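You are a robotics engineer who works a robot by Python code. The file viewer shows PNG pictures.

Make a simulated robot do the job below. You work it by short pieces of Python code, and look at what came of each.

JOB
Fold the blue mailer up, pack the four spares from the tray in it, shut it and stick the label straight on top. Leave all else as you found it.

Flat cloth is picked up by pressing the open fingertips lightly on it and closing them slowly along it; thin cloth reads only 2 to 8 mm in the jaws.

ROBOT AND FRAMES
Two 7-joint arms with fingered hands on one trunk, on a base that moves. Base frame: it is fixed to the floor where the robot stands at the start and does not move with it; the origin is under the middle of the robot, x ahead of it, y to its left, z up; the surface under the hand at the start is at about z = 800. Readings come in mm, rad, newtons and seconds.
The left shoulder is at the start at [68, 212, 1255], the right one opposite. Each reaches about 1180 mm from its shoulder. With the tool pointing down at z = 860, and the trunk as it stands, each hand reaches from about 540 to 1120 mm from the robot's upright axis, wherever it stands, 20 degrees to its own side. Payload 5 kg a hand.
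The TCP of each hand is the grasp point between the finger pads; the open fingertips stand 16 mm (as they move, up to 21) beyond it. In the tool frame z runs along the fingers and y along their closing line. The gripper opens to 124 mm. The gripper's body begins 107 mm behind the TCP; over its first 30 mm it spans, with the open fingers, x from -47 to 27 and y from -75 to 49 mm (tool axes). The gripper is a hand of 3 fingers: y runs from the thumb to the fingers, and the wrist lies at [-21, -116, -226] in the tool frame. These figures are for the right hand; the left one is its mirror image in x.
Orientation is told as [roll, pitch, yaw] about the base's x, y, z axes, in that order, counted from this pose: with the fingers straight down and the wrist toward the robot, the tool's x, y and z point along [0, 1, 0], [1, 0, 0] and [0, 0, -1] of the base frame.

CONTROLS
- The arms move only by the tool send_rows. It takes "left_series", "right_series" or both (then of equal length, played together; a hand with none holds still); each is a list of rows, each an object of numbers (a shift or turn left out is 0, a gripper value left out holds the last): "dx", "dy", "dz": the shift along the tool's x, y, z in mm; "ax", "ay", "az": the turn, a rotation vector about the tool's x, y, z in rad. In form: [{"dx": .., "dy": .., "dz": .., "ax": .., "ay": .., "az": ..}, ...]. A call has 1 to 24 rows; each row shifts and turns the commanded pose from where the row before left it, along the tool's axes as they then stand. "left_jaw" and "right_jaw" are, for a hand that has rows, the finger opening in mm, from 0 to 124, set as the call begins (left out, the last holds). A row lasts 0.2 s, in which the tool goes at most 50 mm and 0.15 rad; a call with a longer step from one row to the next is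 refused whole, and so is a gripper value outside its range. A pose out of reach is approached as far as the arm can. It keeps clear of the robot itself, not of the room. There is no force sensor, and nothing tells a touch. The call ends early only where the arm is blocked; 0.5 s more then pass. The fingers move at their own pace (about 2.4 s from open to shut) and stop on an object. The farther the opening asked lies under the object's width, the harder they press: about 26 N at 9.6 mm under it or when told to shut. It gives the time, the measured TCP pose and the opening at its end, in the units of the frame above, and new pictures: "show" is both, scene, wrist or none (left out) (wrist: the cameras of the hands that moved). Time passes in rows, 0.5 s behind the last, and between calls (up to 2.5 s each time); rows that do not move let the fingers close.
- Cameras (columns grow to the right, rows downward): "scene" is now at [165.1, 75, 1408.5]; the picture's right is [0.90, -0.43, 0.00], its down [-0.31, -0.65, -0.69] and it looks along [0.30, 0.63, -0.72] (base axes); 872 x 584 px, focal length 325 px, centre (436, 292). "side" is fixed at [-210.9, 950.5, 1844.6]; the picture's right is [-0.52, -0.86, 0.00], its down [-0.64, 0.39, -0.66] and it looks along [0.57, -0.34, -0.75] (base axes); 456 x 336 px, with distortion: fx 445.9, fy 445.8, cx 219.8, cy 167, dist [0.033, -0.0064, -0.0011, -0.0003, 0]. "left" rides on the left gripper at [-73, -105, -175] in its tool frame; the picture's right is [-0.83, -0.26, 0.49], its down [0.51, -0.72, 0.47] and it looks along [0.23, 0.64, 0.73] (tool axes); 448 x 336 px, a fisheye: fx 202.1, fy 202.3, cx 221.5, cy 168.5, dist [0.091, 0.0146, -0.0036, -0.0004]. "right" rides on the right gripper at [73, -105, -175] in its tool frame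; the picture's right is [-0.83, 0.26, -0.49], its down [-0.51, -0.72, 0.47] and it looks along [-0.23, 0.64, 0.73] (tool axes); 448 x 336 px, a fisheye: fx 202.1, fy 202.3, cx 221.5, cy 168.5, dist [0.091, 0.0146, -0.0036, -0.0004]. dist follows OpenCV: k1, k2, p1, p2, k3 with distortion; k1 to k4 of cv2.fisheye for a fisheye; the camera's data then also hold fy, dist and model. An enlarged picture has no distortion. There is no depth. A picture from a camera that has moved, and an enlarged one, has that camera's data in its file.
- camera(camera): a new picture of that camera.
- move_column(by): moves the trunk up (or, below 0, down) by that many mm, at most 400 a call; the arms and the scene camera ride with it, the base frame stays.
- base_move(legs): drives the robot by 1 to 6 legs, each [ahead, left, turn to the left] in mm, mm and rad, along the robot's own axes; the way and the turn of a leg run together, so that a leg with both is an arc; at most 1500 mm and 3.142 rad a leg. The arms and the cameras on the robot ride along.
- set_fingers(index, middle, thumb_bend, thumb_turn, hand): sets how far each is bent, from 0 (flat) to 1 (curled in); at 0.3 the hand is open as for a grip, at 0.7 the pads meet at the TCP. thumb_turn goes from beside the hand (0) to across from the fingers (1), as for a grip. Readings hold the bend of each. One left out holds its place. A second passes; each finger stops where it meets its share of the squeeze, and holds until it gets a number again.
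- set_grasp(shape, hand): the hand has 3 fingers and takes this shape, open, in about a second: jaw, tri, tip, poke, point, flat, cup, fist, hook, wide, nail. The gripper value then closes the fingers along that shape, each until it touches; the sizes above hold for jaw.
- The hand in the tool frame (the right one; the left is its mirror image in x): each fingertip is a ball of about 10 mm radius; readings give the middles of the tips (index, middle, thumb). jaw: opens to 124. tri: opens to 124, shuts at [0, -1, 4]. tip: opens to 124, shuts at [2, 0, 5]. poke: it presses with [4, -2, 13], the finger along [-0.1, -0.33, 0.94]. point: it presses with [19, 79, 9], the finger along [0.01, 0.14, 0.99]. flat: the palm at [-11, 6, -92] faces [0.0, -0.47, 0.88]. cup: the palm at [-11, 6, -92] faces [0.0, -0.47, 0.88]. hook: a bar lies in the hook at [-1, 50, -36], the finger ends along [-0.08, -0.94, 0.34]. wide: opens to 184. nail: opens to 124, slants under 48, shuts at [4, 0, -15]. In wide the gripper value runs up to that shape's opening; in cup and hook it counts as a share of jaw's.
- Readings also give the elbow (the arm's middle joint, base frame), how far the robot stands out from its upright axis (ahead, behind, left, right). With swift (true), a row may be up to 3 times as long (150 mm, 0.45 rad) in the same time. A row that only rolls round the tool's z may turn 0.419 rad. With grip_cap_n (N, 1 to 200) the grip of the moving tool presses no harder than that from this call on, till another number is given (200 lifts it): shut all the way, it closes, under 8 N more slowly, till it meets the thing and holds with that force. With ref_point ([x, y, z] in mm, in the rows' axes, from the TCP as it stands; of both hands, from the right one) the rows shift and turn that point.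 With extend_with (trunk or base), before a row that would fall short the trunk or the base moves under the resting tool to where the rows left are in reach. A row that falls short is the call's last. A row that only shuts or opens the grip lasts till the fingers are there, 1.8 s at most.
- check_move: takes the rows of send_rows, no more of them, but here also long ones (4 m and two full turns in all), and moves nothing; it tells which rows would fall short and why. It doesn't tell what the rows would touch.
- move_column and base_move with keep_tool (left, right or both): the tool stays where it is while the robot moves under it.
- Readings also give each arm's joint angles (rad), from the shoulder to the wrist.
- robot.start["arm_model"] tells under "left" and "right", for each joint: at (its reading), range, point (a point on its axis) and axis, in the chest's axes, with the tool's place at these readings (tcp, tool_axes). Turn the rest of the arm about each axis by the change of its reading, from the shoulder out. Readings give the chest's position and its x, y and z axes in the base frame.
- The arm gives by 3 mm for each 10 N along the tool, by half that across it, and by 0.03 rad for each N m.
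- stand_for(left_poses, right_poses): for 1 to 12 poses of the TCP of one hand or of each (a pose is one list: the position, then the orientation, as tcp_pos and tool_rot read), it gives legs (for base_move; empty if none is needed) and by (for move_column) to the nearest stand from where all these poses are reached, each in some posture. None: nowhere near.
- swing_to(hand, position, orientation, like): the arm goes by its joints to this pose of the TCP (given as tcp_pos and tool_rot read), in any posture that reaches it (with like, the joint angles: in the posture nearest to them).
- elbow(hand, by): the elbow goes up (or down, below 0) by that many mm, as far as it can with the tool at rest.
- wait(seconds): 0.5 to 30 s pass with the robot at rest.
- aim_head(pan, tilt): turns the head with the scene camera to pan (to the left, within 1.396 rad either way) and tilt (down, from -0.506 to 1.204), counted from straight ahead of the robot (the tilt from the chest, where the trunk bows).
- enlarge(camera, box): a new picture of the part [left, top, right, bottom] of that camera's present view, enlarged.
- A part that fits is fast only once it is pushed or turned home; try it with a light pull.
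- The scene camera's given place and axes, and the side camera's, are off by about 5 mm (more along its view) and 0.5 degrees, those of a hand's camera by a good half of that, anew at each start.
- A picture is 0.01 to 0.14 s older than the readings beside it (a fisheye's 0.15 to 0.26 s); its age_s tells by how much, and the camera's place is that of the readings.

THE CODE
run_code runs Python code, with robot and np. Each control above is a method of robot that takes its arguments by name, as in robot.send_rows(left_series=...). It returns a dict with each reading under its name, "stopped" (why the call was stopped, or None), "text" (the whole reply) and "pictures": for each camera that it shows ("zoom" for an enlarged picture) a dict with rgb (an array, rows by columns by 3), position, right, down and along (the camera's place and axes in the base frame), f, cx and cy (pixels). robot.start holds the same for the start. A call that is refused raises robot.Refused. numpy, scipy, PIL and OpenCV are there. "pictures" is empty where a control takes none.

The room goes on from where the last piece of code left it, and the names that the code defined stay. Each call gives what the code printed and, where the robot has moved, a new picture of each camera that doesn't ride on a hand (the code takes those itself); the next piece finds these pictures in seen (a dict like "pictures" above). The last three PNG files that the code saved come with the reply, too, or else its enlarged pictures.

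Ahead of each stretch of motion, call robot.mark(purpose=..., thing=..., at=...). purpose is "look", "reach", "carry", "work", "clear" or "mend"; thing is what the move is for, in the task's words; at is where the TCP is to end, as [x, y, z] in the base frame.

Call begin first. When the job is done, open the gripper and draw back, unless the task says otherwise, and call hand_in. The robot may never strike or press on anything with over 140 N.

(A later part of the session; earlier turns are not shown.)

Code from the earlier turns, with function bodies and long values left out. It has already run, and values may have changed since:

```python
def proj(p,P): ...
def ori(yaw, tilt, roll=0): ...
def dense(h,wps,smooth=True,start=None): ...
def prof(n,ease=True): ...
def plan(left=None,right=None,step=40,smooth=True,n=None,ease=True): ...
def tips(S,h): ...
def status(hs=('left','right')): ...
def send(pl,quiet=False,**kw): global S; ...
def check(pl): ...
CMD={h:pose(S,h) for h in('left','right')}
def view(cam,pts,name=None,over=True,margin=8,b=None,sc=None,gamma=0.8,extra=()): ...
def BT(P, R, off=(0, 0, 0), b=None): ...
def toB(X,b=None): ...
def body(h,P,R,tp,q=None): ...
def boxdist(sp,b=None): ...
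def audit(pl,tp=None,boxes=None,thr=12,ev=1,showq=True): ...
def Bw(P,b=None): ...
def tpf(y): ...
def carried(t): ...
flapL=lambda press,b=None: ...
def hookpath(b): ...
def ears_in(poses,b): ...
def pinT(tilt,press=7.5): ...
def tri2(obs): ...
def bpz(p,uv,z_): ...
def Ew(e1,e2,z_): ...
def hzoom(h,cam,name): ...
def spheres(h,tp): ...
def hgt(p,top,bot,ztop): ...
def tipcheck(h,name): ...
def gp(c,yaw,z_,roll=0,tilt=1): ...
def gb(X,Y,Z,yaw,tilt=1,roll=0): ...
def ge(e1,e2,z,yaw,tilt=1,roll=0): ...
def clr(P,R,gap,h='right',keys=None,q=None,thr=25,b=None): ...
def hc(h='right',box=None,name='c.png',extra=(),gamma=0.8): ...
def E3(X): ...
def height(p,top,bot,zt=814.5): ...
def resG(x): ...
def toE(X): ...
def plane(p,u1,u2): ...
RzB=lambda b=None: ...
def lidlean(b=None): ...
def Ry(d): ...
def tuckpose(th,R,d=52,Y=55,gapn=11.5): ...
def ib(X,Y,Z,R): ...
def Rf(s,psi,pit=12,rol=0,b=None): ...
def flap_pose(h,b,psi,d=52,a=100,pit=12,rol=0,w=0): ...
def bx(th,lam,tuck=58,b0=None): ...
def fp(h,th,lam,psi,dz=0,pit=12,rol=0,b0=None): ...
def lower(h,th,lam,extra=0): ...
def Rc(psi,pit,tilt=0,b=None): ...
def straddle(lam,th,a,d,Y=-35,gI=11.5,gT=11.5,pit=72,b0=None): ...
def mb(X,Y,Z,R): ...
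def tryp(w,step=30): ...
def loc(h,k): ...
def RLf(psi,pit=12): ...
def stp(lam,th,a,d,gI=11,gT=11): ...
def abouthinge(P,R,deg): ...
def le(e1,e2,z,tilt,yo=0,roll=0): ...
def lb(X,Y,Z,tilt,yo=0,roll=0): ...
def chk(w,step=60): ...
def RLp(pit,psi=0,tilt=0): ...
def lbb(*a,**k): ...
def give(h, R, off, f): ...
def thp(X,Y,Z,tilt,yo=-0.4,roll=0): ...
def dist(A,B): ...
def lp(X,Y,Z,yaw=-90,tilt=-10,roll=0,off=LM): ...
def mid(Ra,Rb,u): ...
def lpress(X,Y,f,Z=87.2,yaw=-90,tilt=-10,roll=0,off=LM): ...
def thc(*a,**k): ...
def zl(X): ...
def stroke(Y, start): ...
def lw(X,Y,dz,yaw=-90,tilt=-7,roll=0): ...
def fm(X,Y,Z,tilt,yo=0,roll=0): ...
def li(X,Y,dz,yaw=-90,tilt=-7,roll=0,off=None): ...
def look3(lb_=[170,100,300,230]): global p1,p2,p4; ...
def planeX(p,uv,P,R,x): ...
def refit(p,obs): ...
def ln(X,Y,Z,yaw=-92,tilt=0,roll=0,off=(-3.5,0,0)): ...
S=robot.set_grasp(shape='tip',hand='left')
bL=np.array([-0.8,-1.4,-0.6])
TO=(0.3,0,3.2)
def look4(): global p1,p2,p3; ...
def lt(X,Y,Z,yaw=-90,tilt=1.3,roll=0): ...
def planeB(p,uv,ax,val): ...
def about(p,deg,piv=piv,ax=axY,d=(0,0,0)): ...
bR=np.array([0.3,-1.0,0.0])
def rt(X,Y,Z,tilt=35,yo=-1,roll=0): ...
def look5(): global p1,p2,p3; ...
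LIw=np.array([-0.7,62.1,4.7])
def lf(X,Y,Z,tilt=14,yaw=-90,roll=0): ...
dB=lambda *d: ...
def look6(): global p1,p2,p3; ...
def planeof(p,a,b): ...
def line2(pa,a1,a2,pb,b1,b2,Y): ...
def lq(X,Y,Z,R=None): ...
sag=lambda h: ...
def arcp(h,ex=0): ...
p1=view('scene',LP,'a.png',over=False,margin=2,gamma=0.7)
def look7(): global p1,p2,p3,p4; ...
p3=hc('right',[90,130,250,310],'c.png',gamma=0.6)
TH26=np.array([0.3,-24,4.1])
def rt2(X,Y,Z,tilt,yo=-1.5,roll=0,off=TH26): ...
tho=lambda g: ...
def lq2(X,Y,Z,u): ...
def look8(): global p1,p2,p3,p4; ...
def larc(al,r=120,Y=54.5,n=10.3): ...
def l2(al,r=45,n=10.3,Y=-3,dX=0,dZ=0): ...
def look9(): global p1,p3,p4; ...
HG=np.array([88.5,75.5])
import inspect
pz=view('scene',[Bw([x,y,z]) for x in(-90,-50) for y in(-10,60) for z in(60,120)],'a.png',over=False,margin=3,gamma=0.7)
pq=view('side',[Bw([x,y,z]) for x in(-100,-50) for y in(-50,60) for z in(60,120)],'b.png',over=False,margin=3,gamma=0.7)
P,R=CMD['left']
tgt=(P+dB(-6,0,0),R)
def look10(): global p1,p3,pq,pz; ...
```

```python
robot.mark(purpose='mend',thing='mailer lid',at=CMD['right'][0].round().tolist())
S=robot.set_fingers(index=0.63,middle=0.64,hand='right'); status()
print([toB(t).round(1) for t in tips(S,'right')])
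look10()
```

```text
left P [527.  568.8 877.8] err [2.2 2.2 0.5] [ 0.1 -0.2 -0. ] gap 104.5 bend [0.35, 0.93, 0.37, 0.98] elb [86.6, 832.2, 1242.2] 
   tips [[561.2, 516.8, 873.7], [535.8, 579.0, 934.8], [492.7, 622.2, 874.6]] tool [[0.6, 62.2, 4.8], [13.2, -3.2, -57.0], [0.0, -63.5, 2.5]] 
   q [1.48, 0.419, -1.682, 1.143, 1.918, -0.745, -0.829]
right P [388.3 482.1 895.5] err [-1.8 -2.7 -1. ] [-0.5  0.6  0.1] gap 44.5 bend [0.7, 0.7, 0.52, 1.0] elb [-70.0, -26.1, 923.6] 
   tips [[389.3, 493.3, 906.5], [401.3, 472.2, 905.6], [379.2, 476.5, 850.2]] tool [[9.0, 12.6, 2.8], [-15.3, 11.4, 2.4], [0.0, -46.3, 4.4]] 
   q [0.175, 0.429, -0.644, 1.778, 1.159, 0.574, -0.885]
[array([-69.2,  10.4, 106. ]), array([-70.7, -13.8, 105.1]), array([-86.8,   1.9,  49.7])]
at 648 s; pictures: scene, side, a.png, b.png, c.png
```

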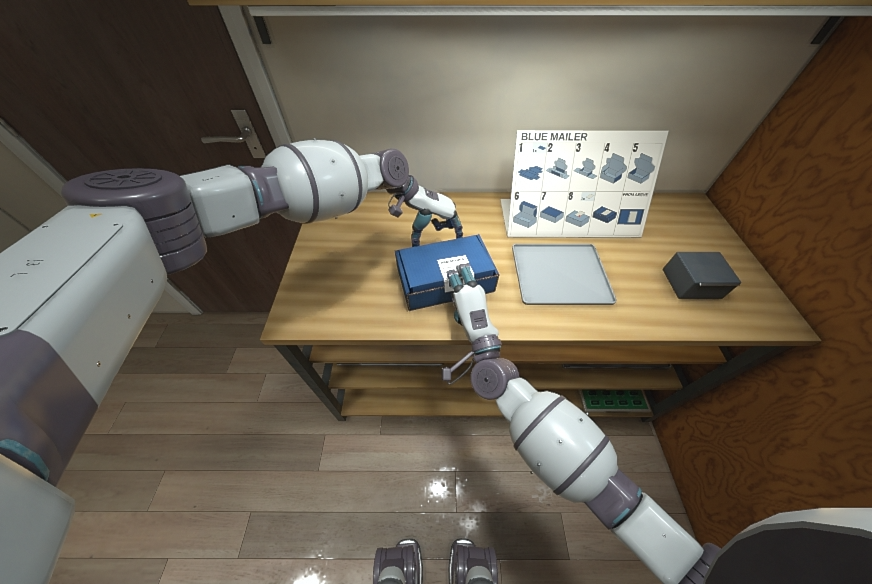

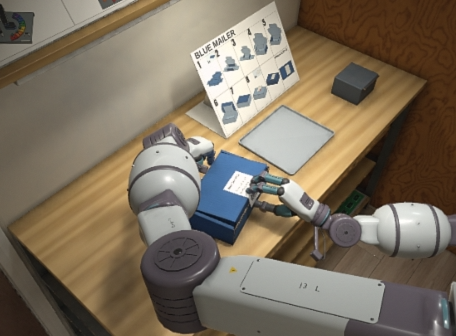

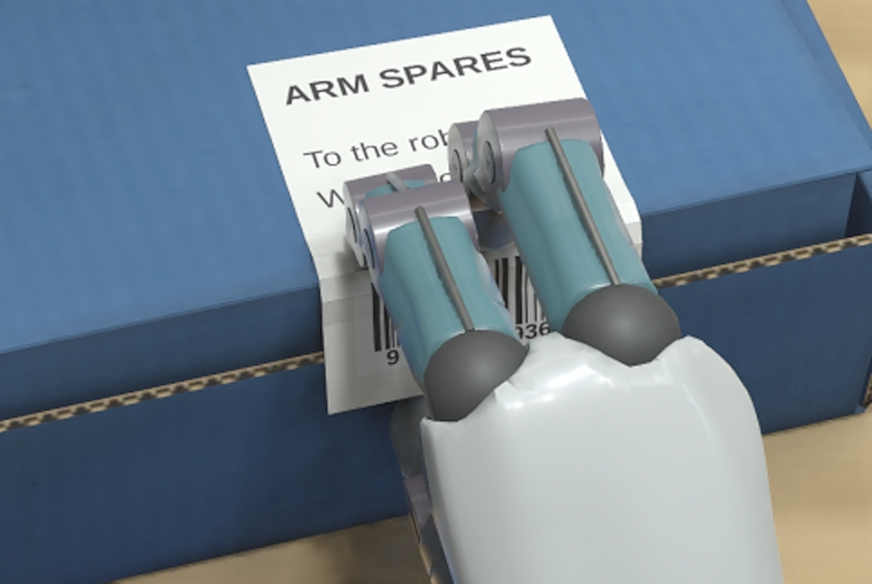

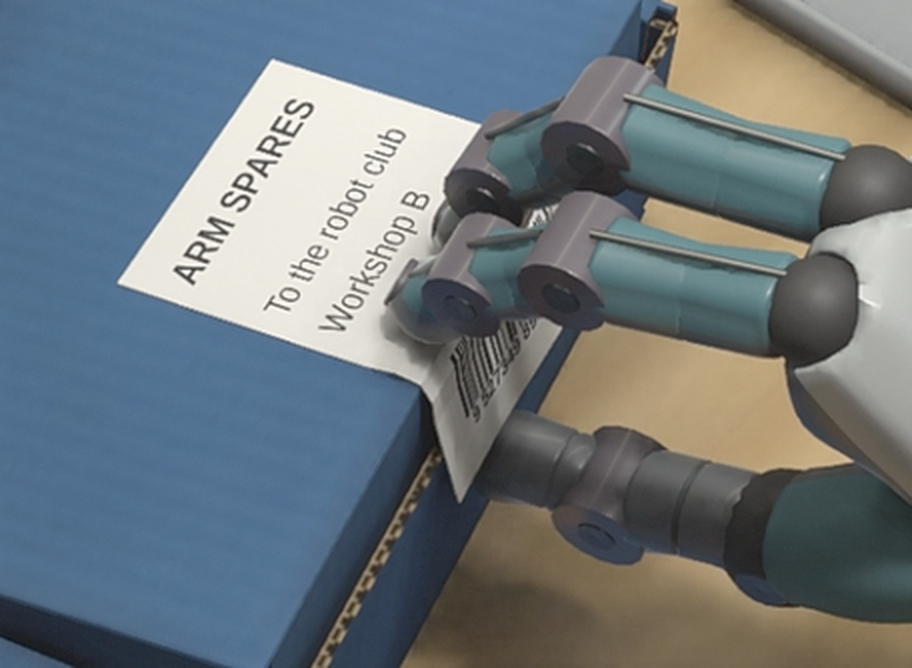

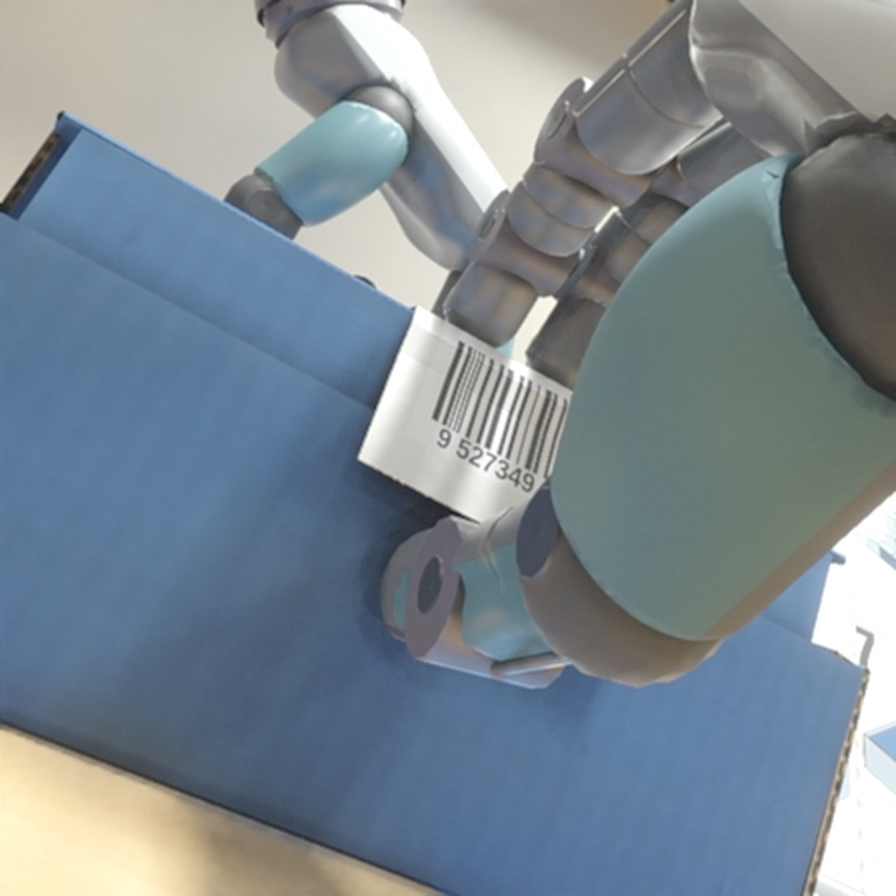

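```python
for nm,obs in {'endL':[(pz,(329,415)),(pq,(459,502))],'endL3':[(pz,(329,415)),(p3,(357,458))],'fold':[(pz,(319,276)),(p3,(414,306))],'farL':[(pz,(247,66)),(pq,(117,284))],'farR':[(pz,(551,15)),(pq,(272,59))]}.items():
    X,r=tri2(obs); print(nm,toB(X).round(1),round(r,1))
print(toB(CMD['left'][0]+bL),toB(CMD['right'][0]))
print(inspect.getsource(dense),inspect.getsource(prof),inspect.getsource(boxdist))
w=[lt(93,-3,84,-90,0.6),lt(80,-3,104,-90,0.6),lt(30,-3,110,-90,0.6),lt(-2,-3,107,-90,0.6),lt(-8,-3,98.5,-90,0.6)]
pl=plan(left=w,step=22); check(pl); audit(pl,thr=-100)
```

```text
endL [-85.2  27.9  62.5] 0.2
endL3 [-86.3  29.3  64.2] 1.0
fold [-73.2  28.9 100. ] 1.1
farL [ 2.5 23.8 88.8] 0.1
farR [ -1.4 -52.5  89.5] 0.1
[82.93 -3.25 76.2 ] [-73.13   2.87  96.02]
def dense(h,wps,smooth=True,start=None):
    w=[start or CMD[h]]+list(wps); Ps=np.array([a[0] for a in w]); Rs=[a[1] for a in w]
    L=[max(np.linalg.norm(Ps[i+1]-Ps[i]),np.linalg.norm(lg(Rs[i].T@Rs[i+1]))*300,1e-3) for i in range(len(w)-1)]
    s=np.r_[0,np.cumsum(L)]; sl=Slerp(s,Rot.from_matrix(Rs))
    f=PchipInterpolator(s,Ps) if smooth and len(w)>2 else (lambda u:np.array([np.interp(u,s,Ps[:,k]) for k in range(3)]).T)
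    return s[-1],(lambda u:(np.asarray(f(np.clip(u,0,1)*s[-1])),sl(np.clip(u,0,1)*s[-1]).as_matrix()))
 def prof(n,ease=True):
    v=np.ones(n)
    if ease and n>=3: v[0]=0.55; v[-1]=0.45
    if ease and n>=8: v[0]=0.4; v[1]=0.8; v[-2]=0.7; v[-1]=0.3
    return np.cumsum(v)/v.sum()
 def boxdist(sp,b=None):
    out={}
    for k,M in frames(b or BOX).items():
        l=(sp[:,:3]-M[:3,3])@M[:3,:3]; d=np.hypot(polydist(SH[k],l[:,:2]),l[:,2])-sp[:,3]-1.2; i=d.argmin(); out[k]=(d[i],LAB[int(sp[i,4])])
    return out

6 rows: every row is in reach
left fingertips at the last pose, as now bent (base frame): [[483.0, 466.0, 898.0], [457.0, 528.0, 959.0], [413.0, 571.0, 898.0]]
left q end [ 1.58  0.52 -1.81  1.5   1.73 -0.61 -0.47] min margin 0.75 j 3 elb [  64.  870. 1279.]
at 648 s; pictures: scene, side
```

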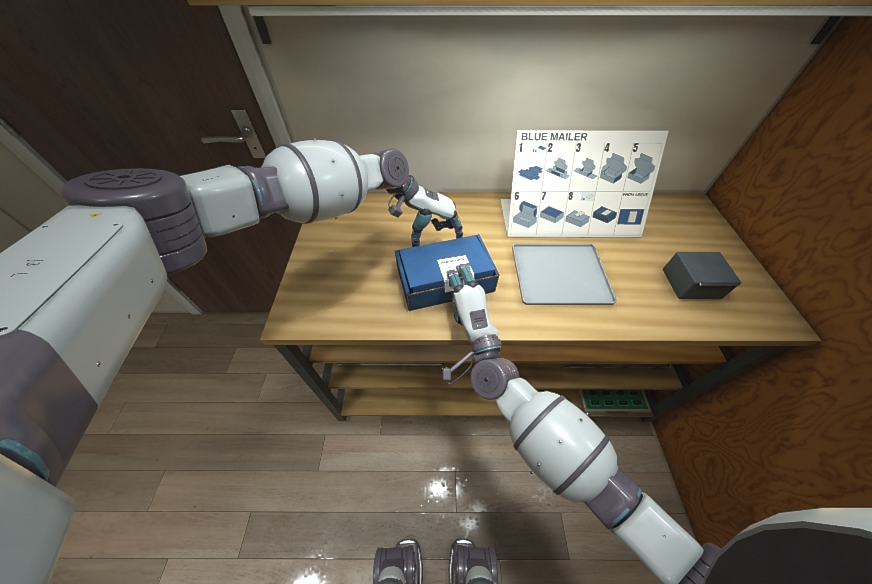

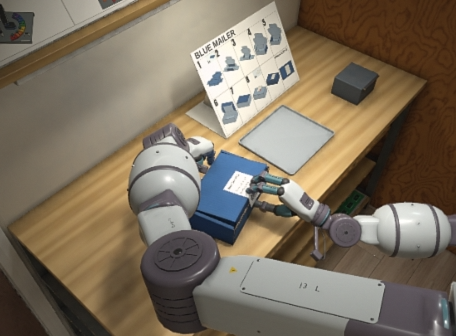

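```python
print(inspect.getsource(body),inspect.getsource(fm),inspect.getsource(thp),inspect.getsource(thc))
tl=10
w=[lt(93,-3,84,-90,0.6),lt(82,5,106,-90,0.6),lf(35,5,118,2),lf(-10,50,114,8),lf(-22,60,102,tl)]
pl=plan(left=w,step=28); check(pl); audit(pl,thr=-100)
for P,R in pl['left']:
    print([toB(P+R@np.array(t)).round(0).tolist() for t in S['left_fingertips']])
sv=CMD['left']; CMD['left']=lf(-22,60,84,tl)
tp={'right':[[8,10,5],[-16,10,5],[0,-11,4]]}
for a in [(-99,-10,66,90),(-80,-10,125,55),(-64,-10,157,45),(-10,-19,160,45),(-40,-19,100,59),(-46,-19,90,25)]:
    print(a); audit({'right':[rt2(*a,off=np.array([-4,0,4.5]))]},tp=tp,thr=-100,showq=False)
CMD['left']=sv
```

```text
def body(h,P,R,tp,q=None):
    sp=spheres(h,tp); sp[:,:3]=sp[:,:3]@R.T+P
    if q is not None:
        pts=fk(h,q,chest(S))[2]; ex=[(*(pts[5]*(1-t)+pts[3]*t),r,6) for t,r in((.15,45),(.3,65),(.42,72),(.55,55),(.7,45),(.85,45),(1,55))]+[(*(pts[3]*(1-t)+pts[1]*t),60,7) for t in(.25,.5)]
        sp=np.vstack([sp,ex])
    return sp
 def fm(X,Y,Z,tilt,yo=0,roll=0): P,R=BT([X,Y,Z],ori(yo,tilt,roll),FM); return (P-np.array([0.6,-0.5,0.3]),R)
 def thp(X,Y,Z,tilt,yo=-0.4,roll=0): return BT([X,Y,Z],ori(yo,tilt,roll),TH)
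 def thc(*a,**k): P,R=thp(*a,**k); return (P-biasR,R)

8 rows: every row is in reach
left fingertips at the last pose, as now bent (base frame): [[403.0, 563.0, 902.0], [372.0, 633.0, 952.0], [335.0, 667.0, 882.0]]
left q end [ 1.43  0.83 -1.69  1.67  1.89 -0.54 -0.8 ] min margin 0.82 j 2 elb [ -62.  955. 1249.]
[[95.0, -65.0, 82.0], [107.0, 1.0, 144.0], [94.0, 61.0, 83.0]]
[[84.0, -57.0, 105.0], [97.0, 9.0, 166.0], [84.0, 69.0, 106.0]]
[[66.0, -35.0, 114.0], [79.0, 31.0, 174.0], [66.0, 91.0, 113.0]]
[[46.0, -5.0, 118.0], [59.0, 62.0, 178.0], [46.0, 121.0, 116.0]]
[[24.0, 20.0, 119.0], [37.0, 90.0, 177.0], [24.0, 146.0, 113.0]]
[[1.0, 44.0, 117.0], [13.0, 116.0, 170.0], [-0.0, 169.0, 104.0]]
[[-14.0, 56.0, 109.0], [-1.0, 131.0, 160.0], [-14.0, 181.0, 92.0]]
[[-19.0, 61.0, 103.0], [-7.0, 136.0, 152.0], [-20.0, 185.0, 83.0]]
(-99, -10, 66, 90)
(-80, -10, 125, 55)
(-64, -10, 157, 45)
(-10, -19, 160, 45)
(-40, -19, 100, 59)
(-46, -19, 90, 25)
at 648 s; pictures: scene, side
```

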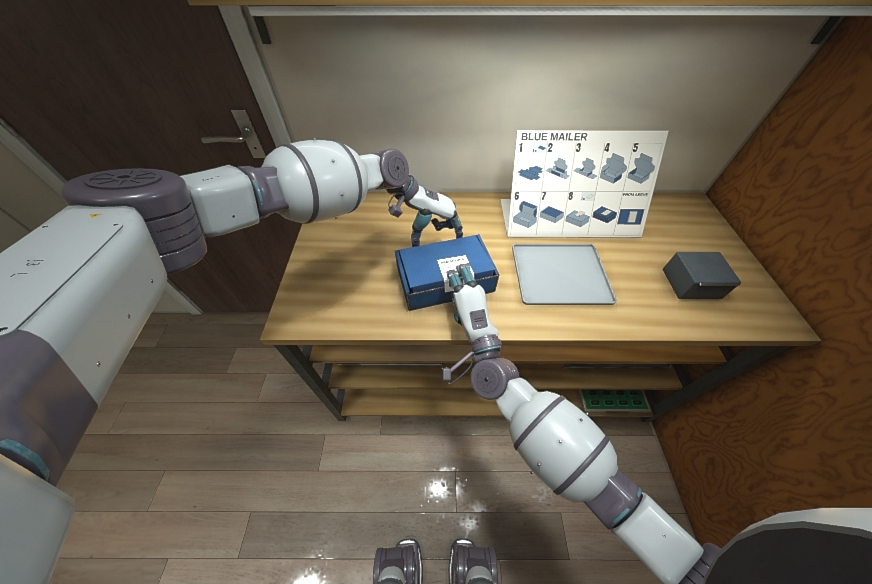

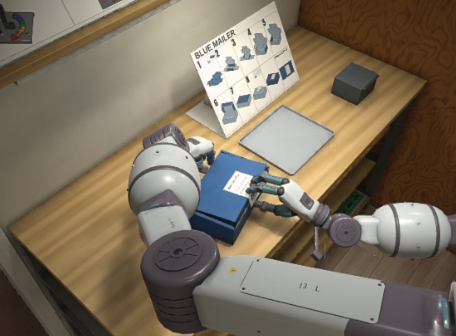

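```python
w=[lt(93,-3,84,-90,0.6),lt(82,5,106,-90,0.6),lf(35,0,118,2),lf(-10,43,114,8),lf(-22,52,101.5,tl)]
pl=plan(left=w,step=26)
robot.mark(purpose='mend',thing='mailer lid',at=pl['left'][-1][0].round().tolist())
send(pl); print([toB(t).round(1) for t in tips(S,'right')],[toB(t).round(1) for t in tips(S,'left')])
look10()
```

```text
left P [372.9 607.2 893.1] err [-0.5 -0.3 -3.3] [ 0.  -0.2  0.1] gap 106.0 bend [0.35, 0.93, 0.35, 0.98] elb [-55.4, 953.1, 1252.9] 
   tips [[407.5, 555.0, 899.2], [376.6, 625.3, 948.7], [338.8, 659.4, 878.2]] tool [[0.3, 62.7, 5.0], [13.2, -3.2, -57.0], [0.1, -64.0, 3.8]] 
   q [1.436, 0.81, -1.707, 1.662, 1.894, -0.525, -0.794]
[array([-63. ,   9.6, 113.1]), array([-63.8, -13.2, 112.9]), array([-84.9,   4.2,  52. ])] [array([-20.1,  52.1,  98.7]), array([ -7.5, 127.9, 148.2]), array([-20.4, 177.1,  77.7])]
at 650 s; pictures: scene, side, a.png, b.png, c.png
```

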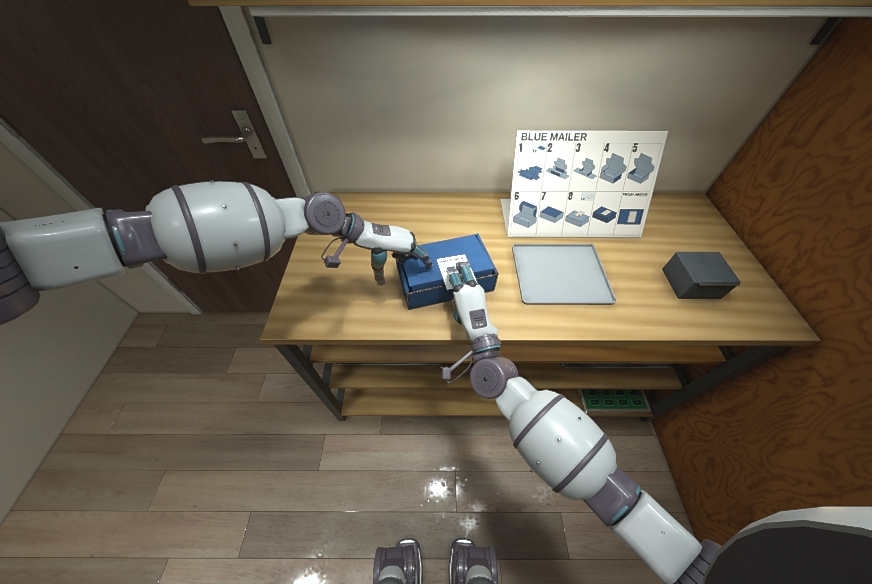

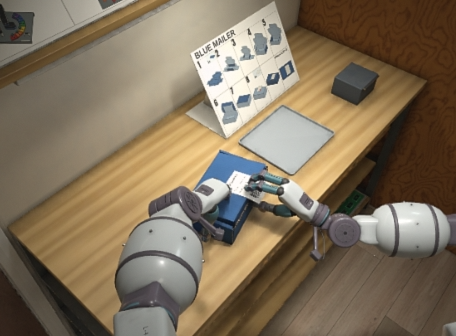

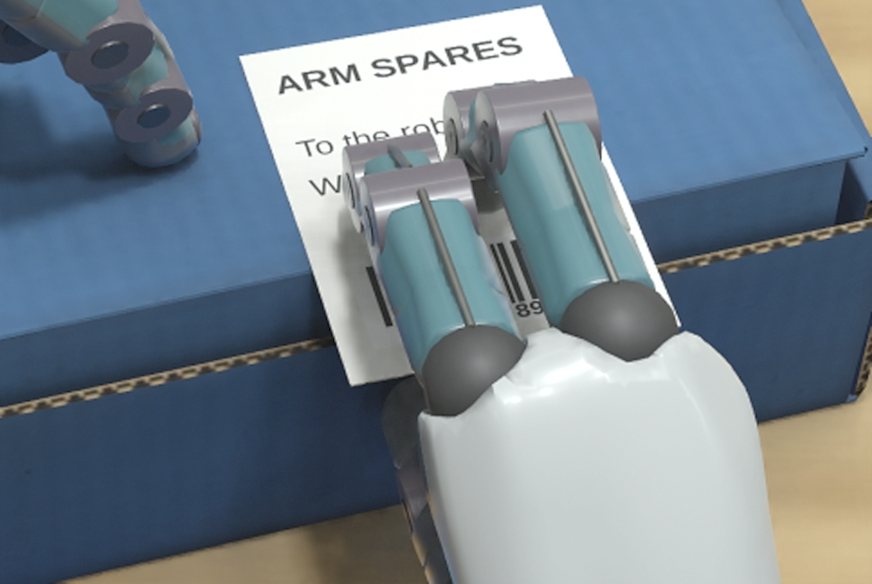

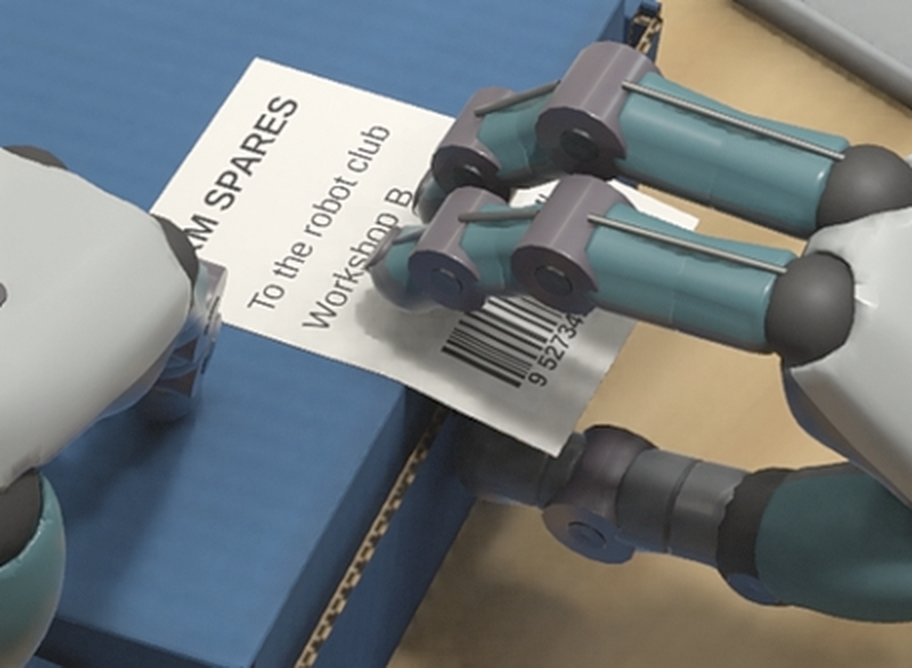

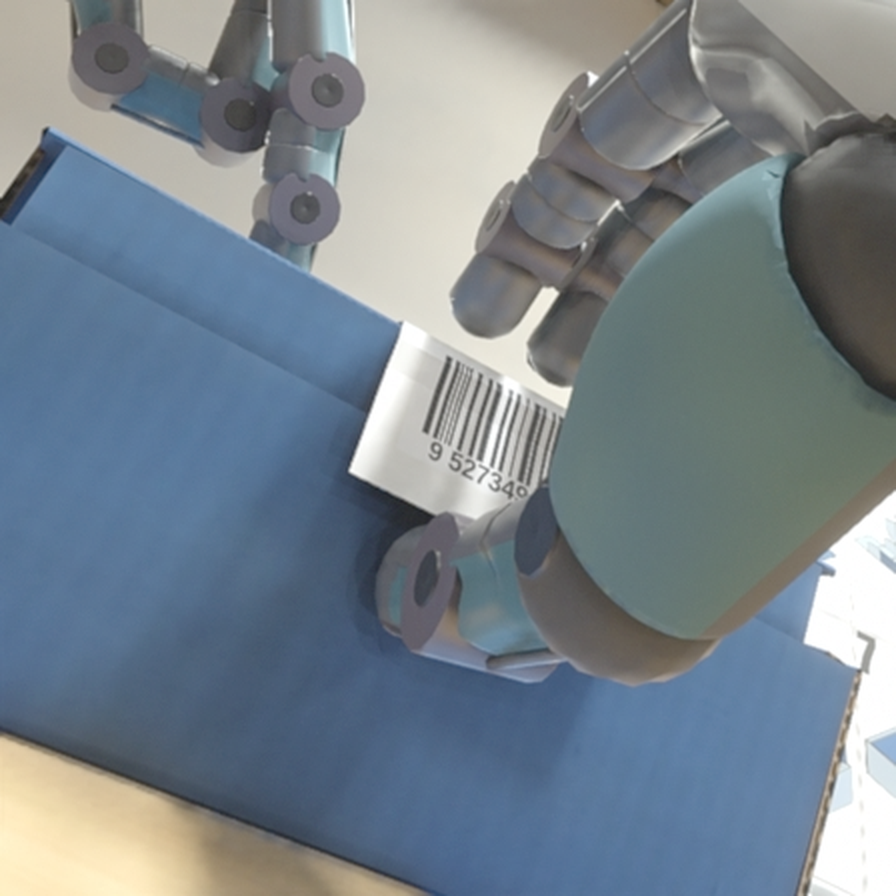

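```python
look10(); print(S['time'] if 'time' in S else list(S.keys()))
```

```text
['stopped', 'text', 't', 'left_tcp_pos', 'left_tool_rot', 'left_finger_gap', 'left_shape', 'left_bend', 'left_fingertips', 'left_joint angles', 'left_elbow', 'right_tcp_pos', 'right_tool_rot', 'right_finger_gap', 'right_shape', 'right_bend', 'right_fingertips', 'right_joint angles', 'right_elbow', "left joints allow a turn about the tool's z of", 'trunk travel left (down, up)', 'robot x, y, heading', 'stands out', 'chest position', 'chest axes', 'head pan, tilt', 'pictures']
at 650 s; pictures: a.png, b.png, c.png
```

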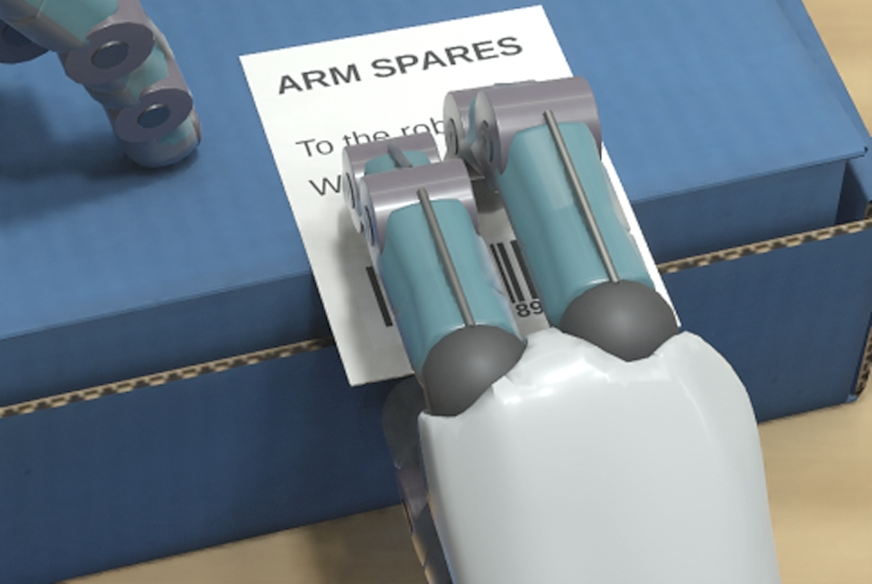

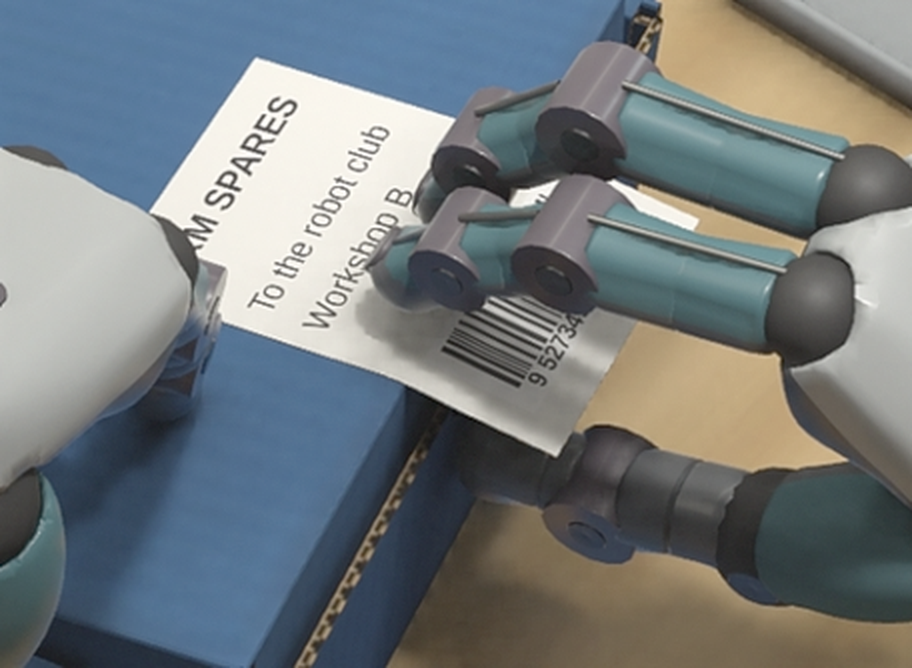

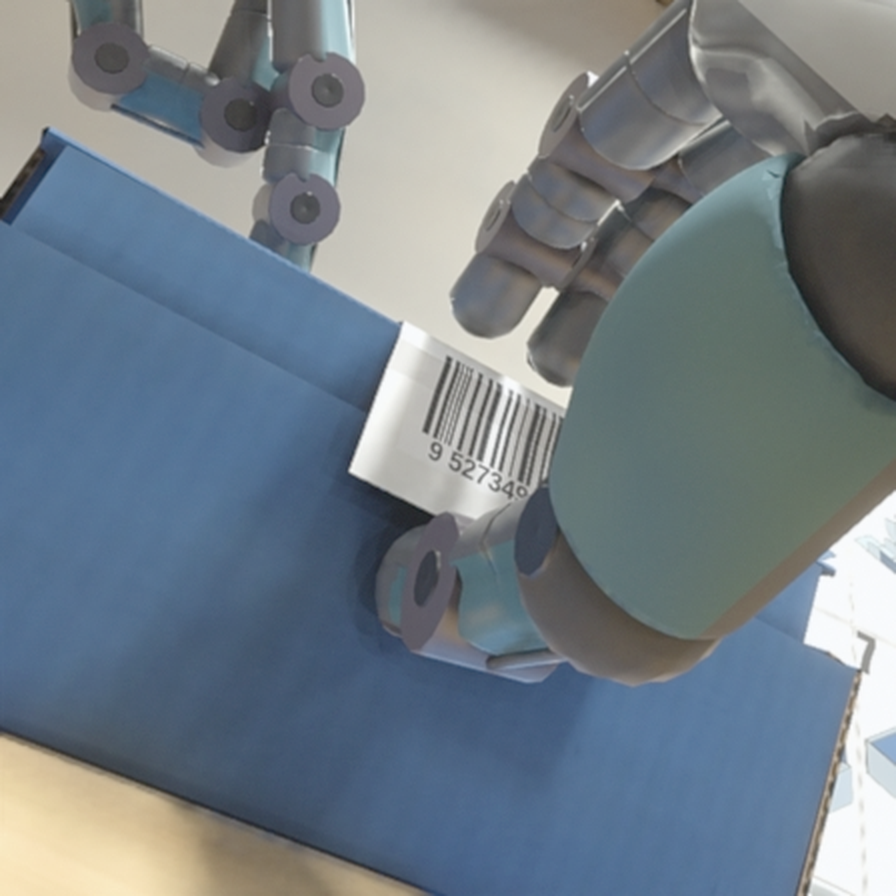

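```python
for nm,obs in {'endL':[(pz,(350,386)),(pq,(557,456))],'farR':[(pz,(541,6)),(pq,(256,58))],'edgeL':[(pz,(311,274)),(pq,(406,386))]}.items():
    X,r=tri2(obs); print(nm,toB(X).round(1),round(r,1))
p1=view('scene',[Bw([x,y,z]) for x in(-110,100) for y in(-135,135) for z in(0,110)],'a.png',over=False,margin=3,gamma=0.7)
p2=hc('left',[100,60,400,330],'b.png',gamma=0.7)
```

```text
endL [-107.    30.9   98.9] 1.7
farR [  2.3 -51.5  89. ] 0.2
edgeL [-70.7  28.6  97.4] 0.3
at 650 s; pictures: a.png, b.png
```

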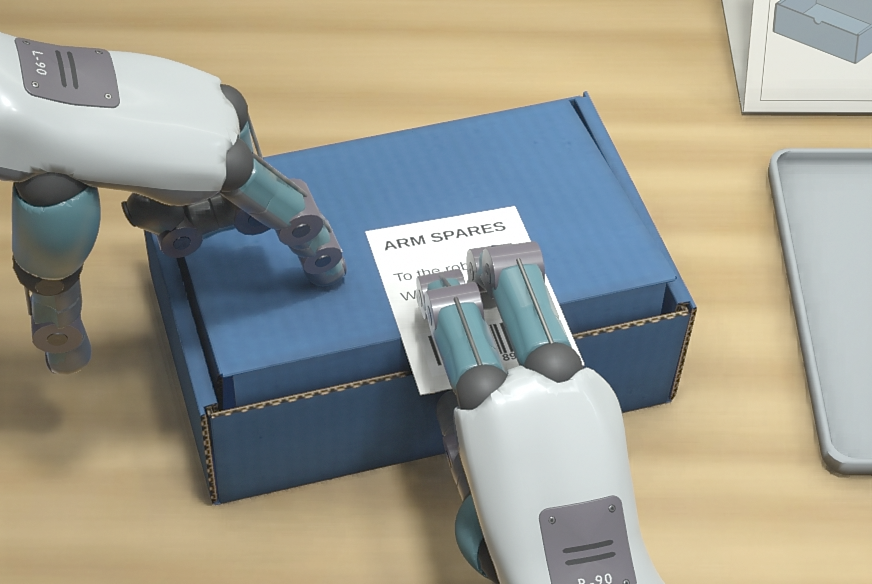

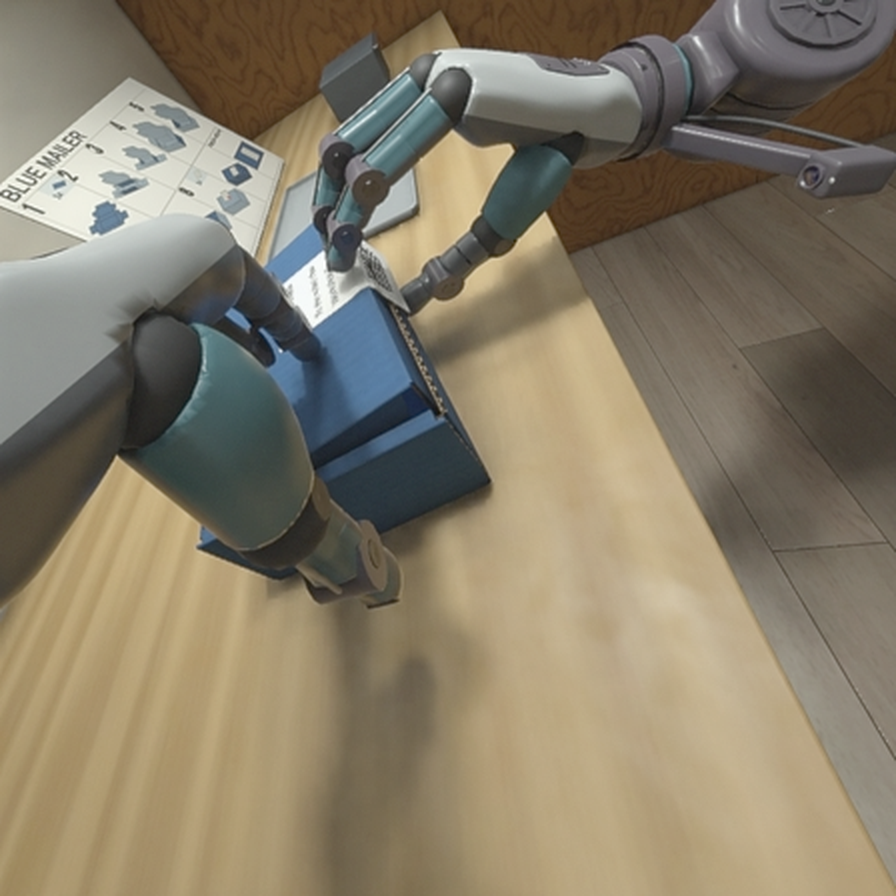

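```python
refit(p1,{'BRs':(589,92),'FRs':(696,306),'FLb':(217,504),'FRb':(671,402),'FLs':(202,409)})
PO=np.array([-4,0,4.5])
def rp_(X,Y,Z,tilt,yo=0,roll=0): return rt2(X,Y,Z,tilt,yo,roll,off=PO)
print(toB(CMD['right'][0]+CMD['right'][1]@PO), toB(CMD['left'][0]+CMD['left'][1]@LIw))
P,R=CMD['left']
wl=[(P+dB(-1.5,0,-20.5),R)]
wr=[rp_(-92,-4,91,75,-2.5),rp_(-104,-8,81,80,-3.2)]
pl=plan(left=wl,right=wr,n=7); check(pl); audit({'right':pl['right']},tp={'right':[[9,34,4.8],[-16,34,4.5],[0,-34,4]]},thr=15)
for P_,R_ in pl['right']: print([toB(P_+R_@np.array(t)).round(0).tolist() for t in [[9,34,4.8],[0,-34,4]]])
```

```text
BOX [453.6 524.1] 33.2 res 2.1
[-70.5   -2.23  94.62] [-22.1  51.8 102.1]
7 rows: every row is in reach
left fingertips at the last pose, as now bent (base frame): [[407.0, 555.0, 881.0], [375.0, 626.0, 931.0], [338.0, 659.0, 860.0]]
right fingertips at the last pose, as now bent (base frame): [[369.0, 473.0, 901.0], [380.0, 453.0, 900.0], [361.0, 461.0, 837.0]]
0 r F -5 thumb; r lid 10 thumb; r tuck 6 thumb
1 r F 3 thumb; r tuck 14 thumb
2 r F 9 thumb
3 r F 13 thumb
right q end [ 0.18  0.47 -0.74  1.69  0.98  0.84 -0.71] min margin 0.75 j 4 elb [-62. -37. 928.]
[[-65.0, 10.0, 127.0], [-86.0, 2.0, 62.0]]
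[[-74.0, 10.0, 126.0], [-94.0, 2.0, 60.0]]
[[-81.0, 10.0, 124.0], [-100.0, 2.0, 59.0]]
[[-87.0, 9.0, 122.0], [-104.0, 0.0, 56.0]]
[[-92.0, 8.0, 119.0], [-107.0, -1.0, 53.0]]
[[-96.0, 6.0, 116.0], [-109.0, -2.0, 49.0]]
[[-97.0, 6.0, 114.0], [-110.0, -3.0, 48.0]]
at 650 s; pictures: scene, side
```

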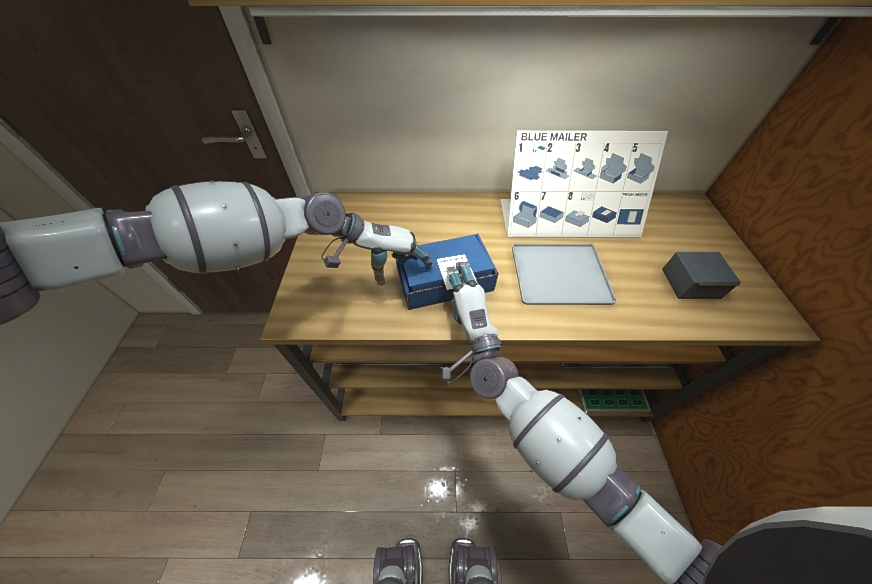

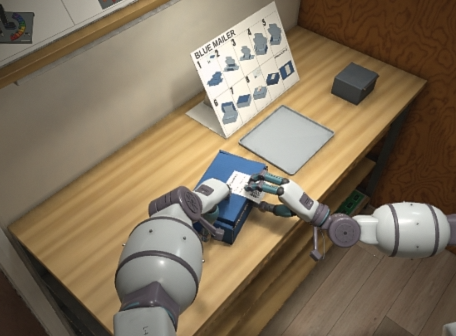

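```python
robot.mark(purpose='mend',thing='label',at=pl['right'][-1][0].round().tolist())
send(pl,right_jaw=54); print([toB(t).round(1) for t in tips(S,'right')],[toB(t).round(1) for t in tips(S,'left')])
def look11(lb=[150,60,350,260]):
    global p1,p2,p3,pq
    p1=view('scene',[Bw([x,y,z]) for x in(-120,100) for y in(-135,135) for z in(0,110)],'a.png',over=False,margin=3,gamma=0.7)
    pq=view('side',[Bw([x,y,z]) for x in(-120,70) for y in(-70,50) for z in(60,120)],'b.png',over=False,margin=3,gamma=0.7)
    p2=hc('left',lb,'c.png',gamma=0.7)
look11([160,100,300,240])
```

```text
left P [371.9 607.9 875.2] err [-0.3  1.2 -0.7] [-0.2 -0.2  0.1] gap 105.0 bend [0.35, 0.93, 0.35, 0.98] elb [-53.3, 948.7, 1236.3] 
   tips [[406.3, 555.6, 882.5], [375.5, 626.3, 930.7], [337.8, 660.0, 860.0]] tool [[0.0, 62.9, 4.0], [13.2, -3.2, -57.0], [0.1, -64.0, 3.8]] 
   q [1.401, 0.801, -1.693, 1.637, 1.901, -0.517, -0.829]
right P [363.8 461.6 882.1] err [-1.1 -1.1 -0.2] [-0.2 -0.   0.1] gap 53.3 bend [0.52, 0.53, 0.53, 1.0] elb [-62.3, -41.7, 928.7] 
   tips [[369.5, 473.7, 917.5], [381.0, 453.9, 916.7], [361.1, 460.5, 844.9]] tool [[7.5, 36.8, 4.6], [-15.4, 36.0, 4.8], [0.5, -37.1, 3.6]] 
   q [0.183, 0.471, -0.742, 1.689, 0.983, 0.834, -0.712]
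[array([-98. ,   3.9, 117. ]), array([-99.2, -19. , 116.2]), array([-112.3,   -2.5,   44.4])] [array([-22.3,  52.3,  82. ]), array([ -9.4, 128.3, 130.2]), array([-22.5, 177.2,  59.5])]
at 652 s; pictures: scene, side, a.png, b.png, c.png
```

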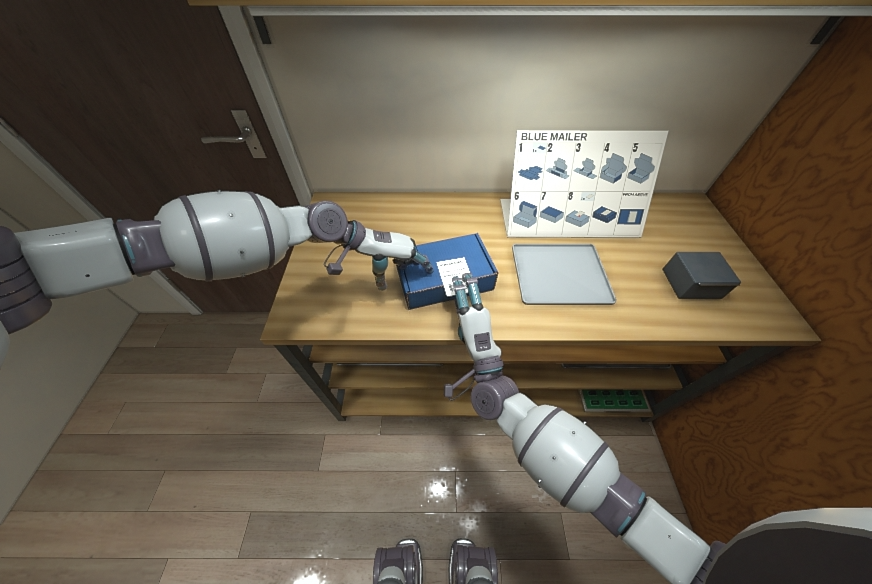

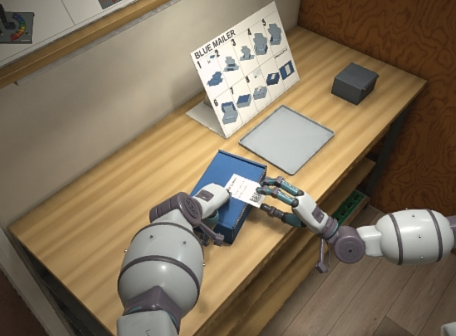

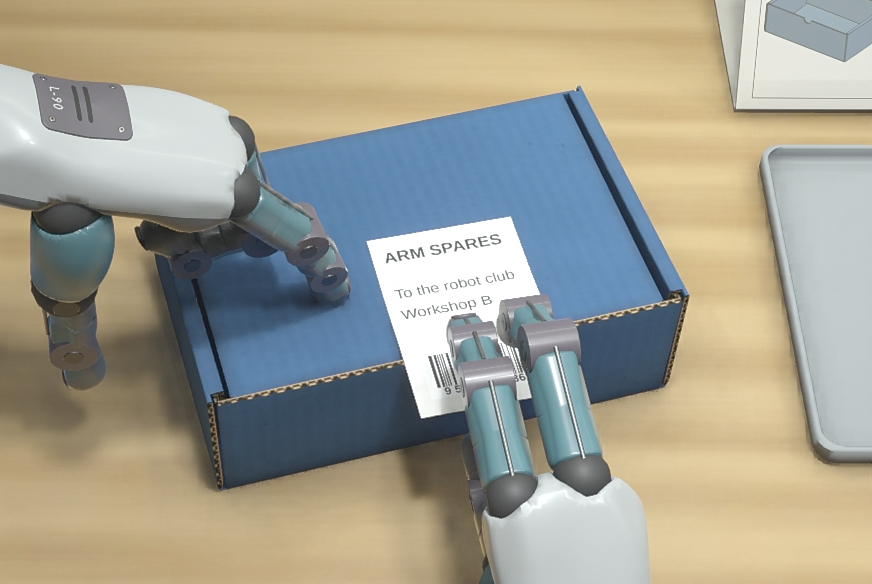

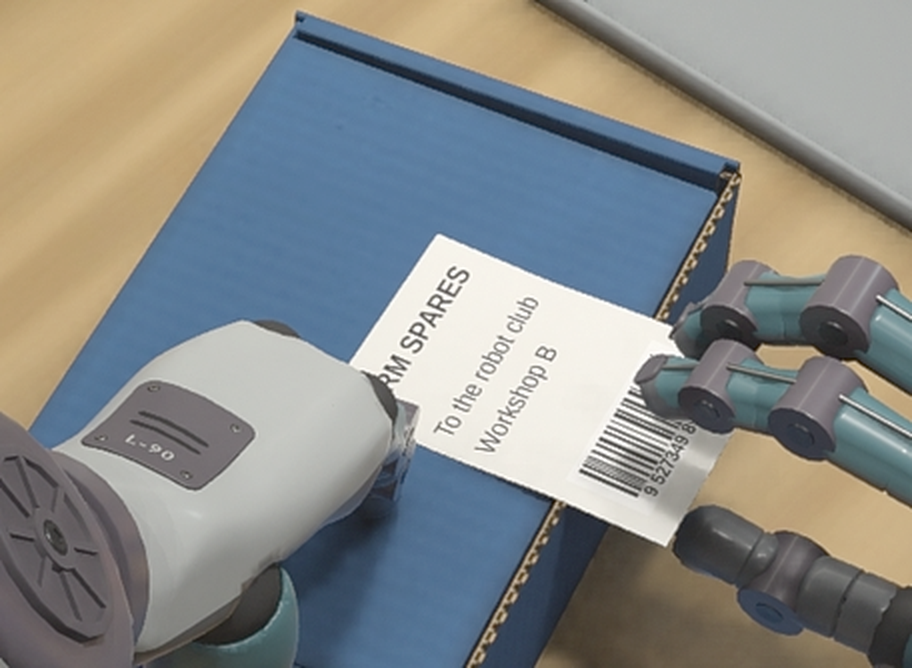

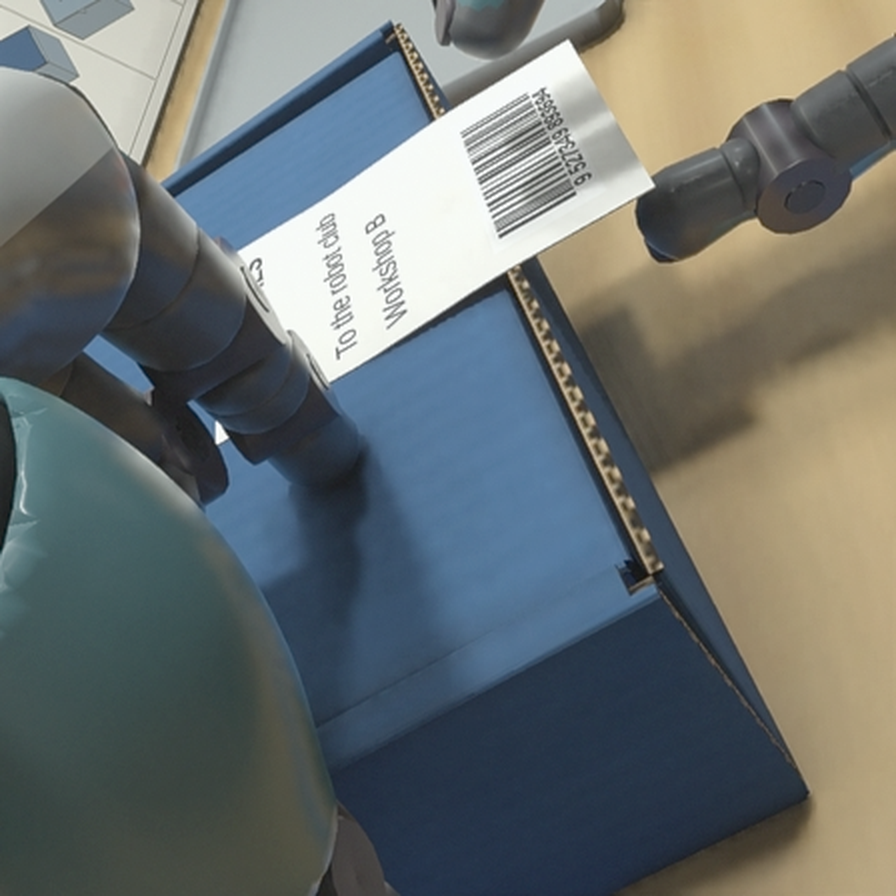

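```python
refit(p1,{'BRs':(580,86),'FRs':(688,295),'FLb':(221,489),'FRb':(667,386),'FLs':(206,395)})
for nm,obs in {'endL':[(p1,(421,418)),(pq,(667,546))],'endL2':[(p1,(421,418)),(p2,(655,185))],'farR':[(p1,(511,216)),(pq,(440,234))],'farL':[(p1,(366,241)),(p2,(217,444))],'wallFL':[(p1,(218,405)),(p2,(662,571))],'wallFR':[(p1,(681,296)),(p2,(398,24))],'lidFL':[(p1,(228,398)),(p2,(619,560))]}.items():
    X,r=tri2(obs); print(nm,toB(X).round(1),round(r,1))
zE=toB(tri2([(p1,(421,418)),(p2,(655,185))])[0])[2]
print('endR',toB(bpz(p2,(569,41),800.5+zE)).round(1))
print([toB(t).round(1) for t in tips(S,'right')],[toB(t).round(1) for t in tips(S,'left')])
for t in tips(S,'right'): print(proj(p2,np.array([t]))*2,proj(pq,np.array([t]))*2)
```

```text
BOX [455.6 525.5] 33.55 res 1.9
endL [-111.6   28.9   76.3] 0.1
endL2 [-110.6   28.6   74.4] 0.2
farR [ -1.3 -52.7  76.8] 0.2
farL [ 4.1 23.4 74.3] 0.3
wallFL [-77.2 119.5  73.9] 0.4
wallFR [ -75.4 -117.1   75.6] 1.1
lidFL [-72.3 113.2  72.6] 0.7
endR [-113.9  -46.1   74.4]
[array([-100.4,    4.4,  117. ]), array([-101.8,  -18.5,  116.2]), array([-114.8,   -1.9,   44.4])] [array([-24.5,  52.3,  82. ]), array([-11. , 128.2, 130.2]), array([-23.9, 177.2,  59.5])]
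[[489.15   6.89]] [[672.76 387.34]]
[[472.31 -30.75]] [[705.98 335.81]]
[[676.58 205.37]] [[707.64 537.59]]
at 652 s; pictures: none, as the robot has not moved
```

```python
P,R=CMD['left']; Lh=(P+dB(0,0,-2.5),R)
g=rp_(-102,-9,76.5,80,-3)
pl=plan(left=[Lh],right=[g],n=3)
for h in pl: pl[h]+= [pl[h][-1]]*4
robot.mark(purpose='mend',thing='label',at=g[0].round().tolist())
send(pl,right_jaw=0,grip_cap_n=20); print([toB(t).round(1) for t in tips(S,'right')],[toB(t).round(1) for t in tips(S,'left')])
look11([160,80,320,240])
```

```text
left P [372.  607.6 875.1] err [-0.2  0.9  1.7] [-0.6 -0.5  0.2] gap 106.6 bend [0.35, 0.93, 0.35, 0.98] elb [-55.3, 945.7, 1235.1] 
   tips [[405.5, 555.3, 882.3], [375.4, 626.4, 930.5], [337.9, 659.6, 859.4]] tool [[-0.8, 62.4, 4.5], [13.2, -3.2, -57.0], [0.1, -64.0, 3.8]] 
   q [1.395, 0.803, -1.686, 1.635, 1.906, -0.513, -0.838]
right P [369.7 463.2 878.1] err [ 0.3 -0.6  0.3] [-0.2 -0.  -0.1] gap 0.1 bend [0.7, 0.7, 0.69, 1.0] elb [-51.7, -40.0, 928.8] 
   tips [[372.5, 474.0, 885.2], [383.1, 454.1, 886.3], [371.6, 464.5, 864.4]] tool [[7.9, 8.4, 6.5], [-14.7, 9.2, 5.4], [0.2, -13.1, 4.7]] 
   q [0.197, 0.473, -0.747, 1.672, 0.976, 0.836, -0.691]
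[array([-97.8,   3.1,  84.7]), array([-99.9, -19.5,  85.8]), array([-103.7,   -4.4,   63.9])] [array([-25.3,  52.5,  81.8]), array([-11.1, 128.4, 130. ]), array([-24. , 176.8,  58.9])]
at 654 s; pictures: scene, side, a.png, b.png, c.png
```

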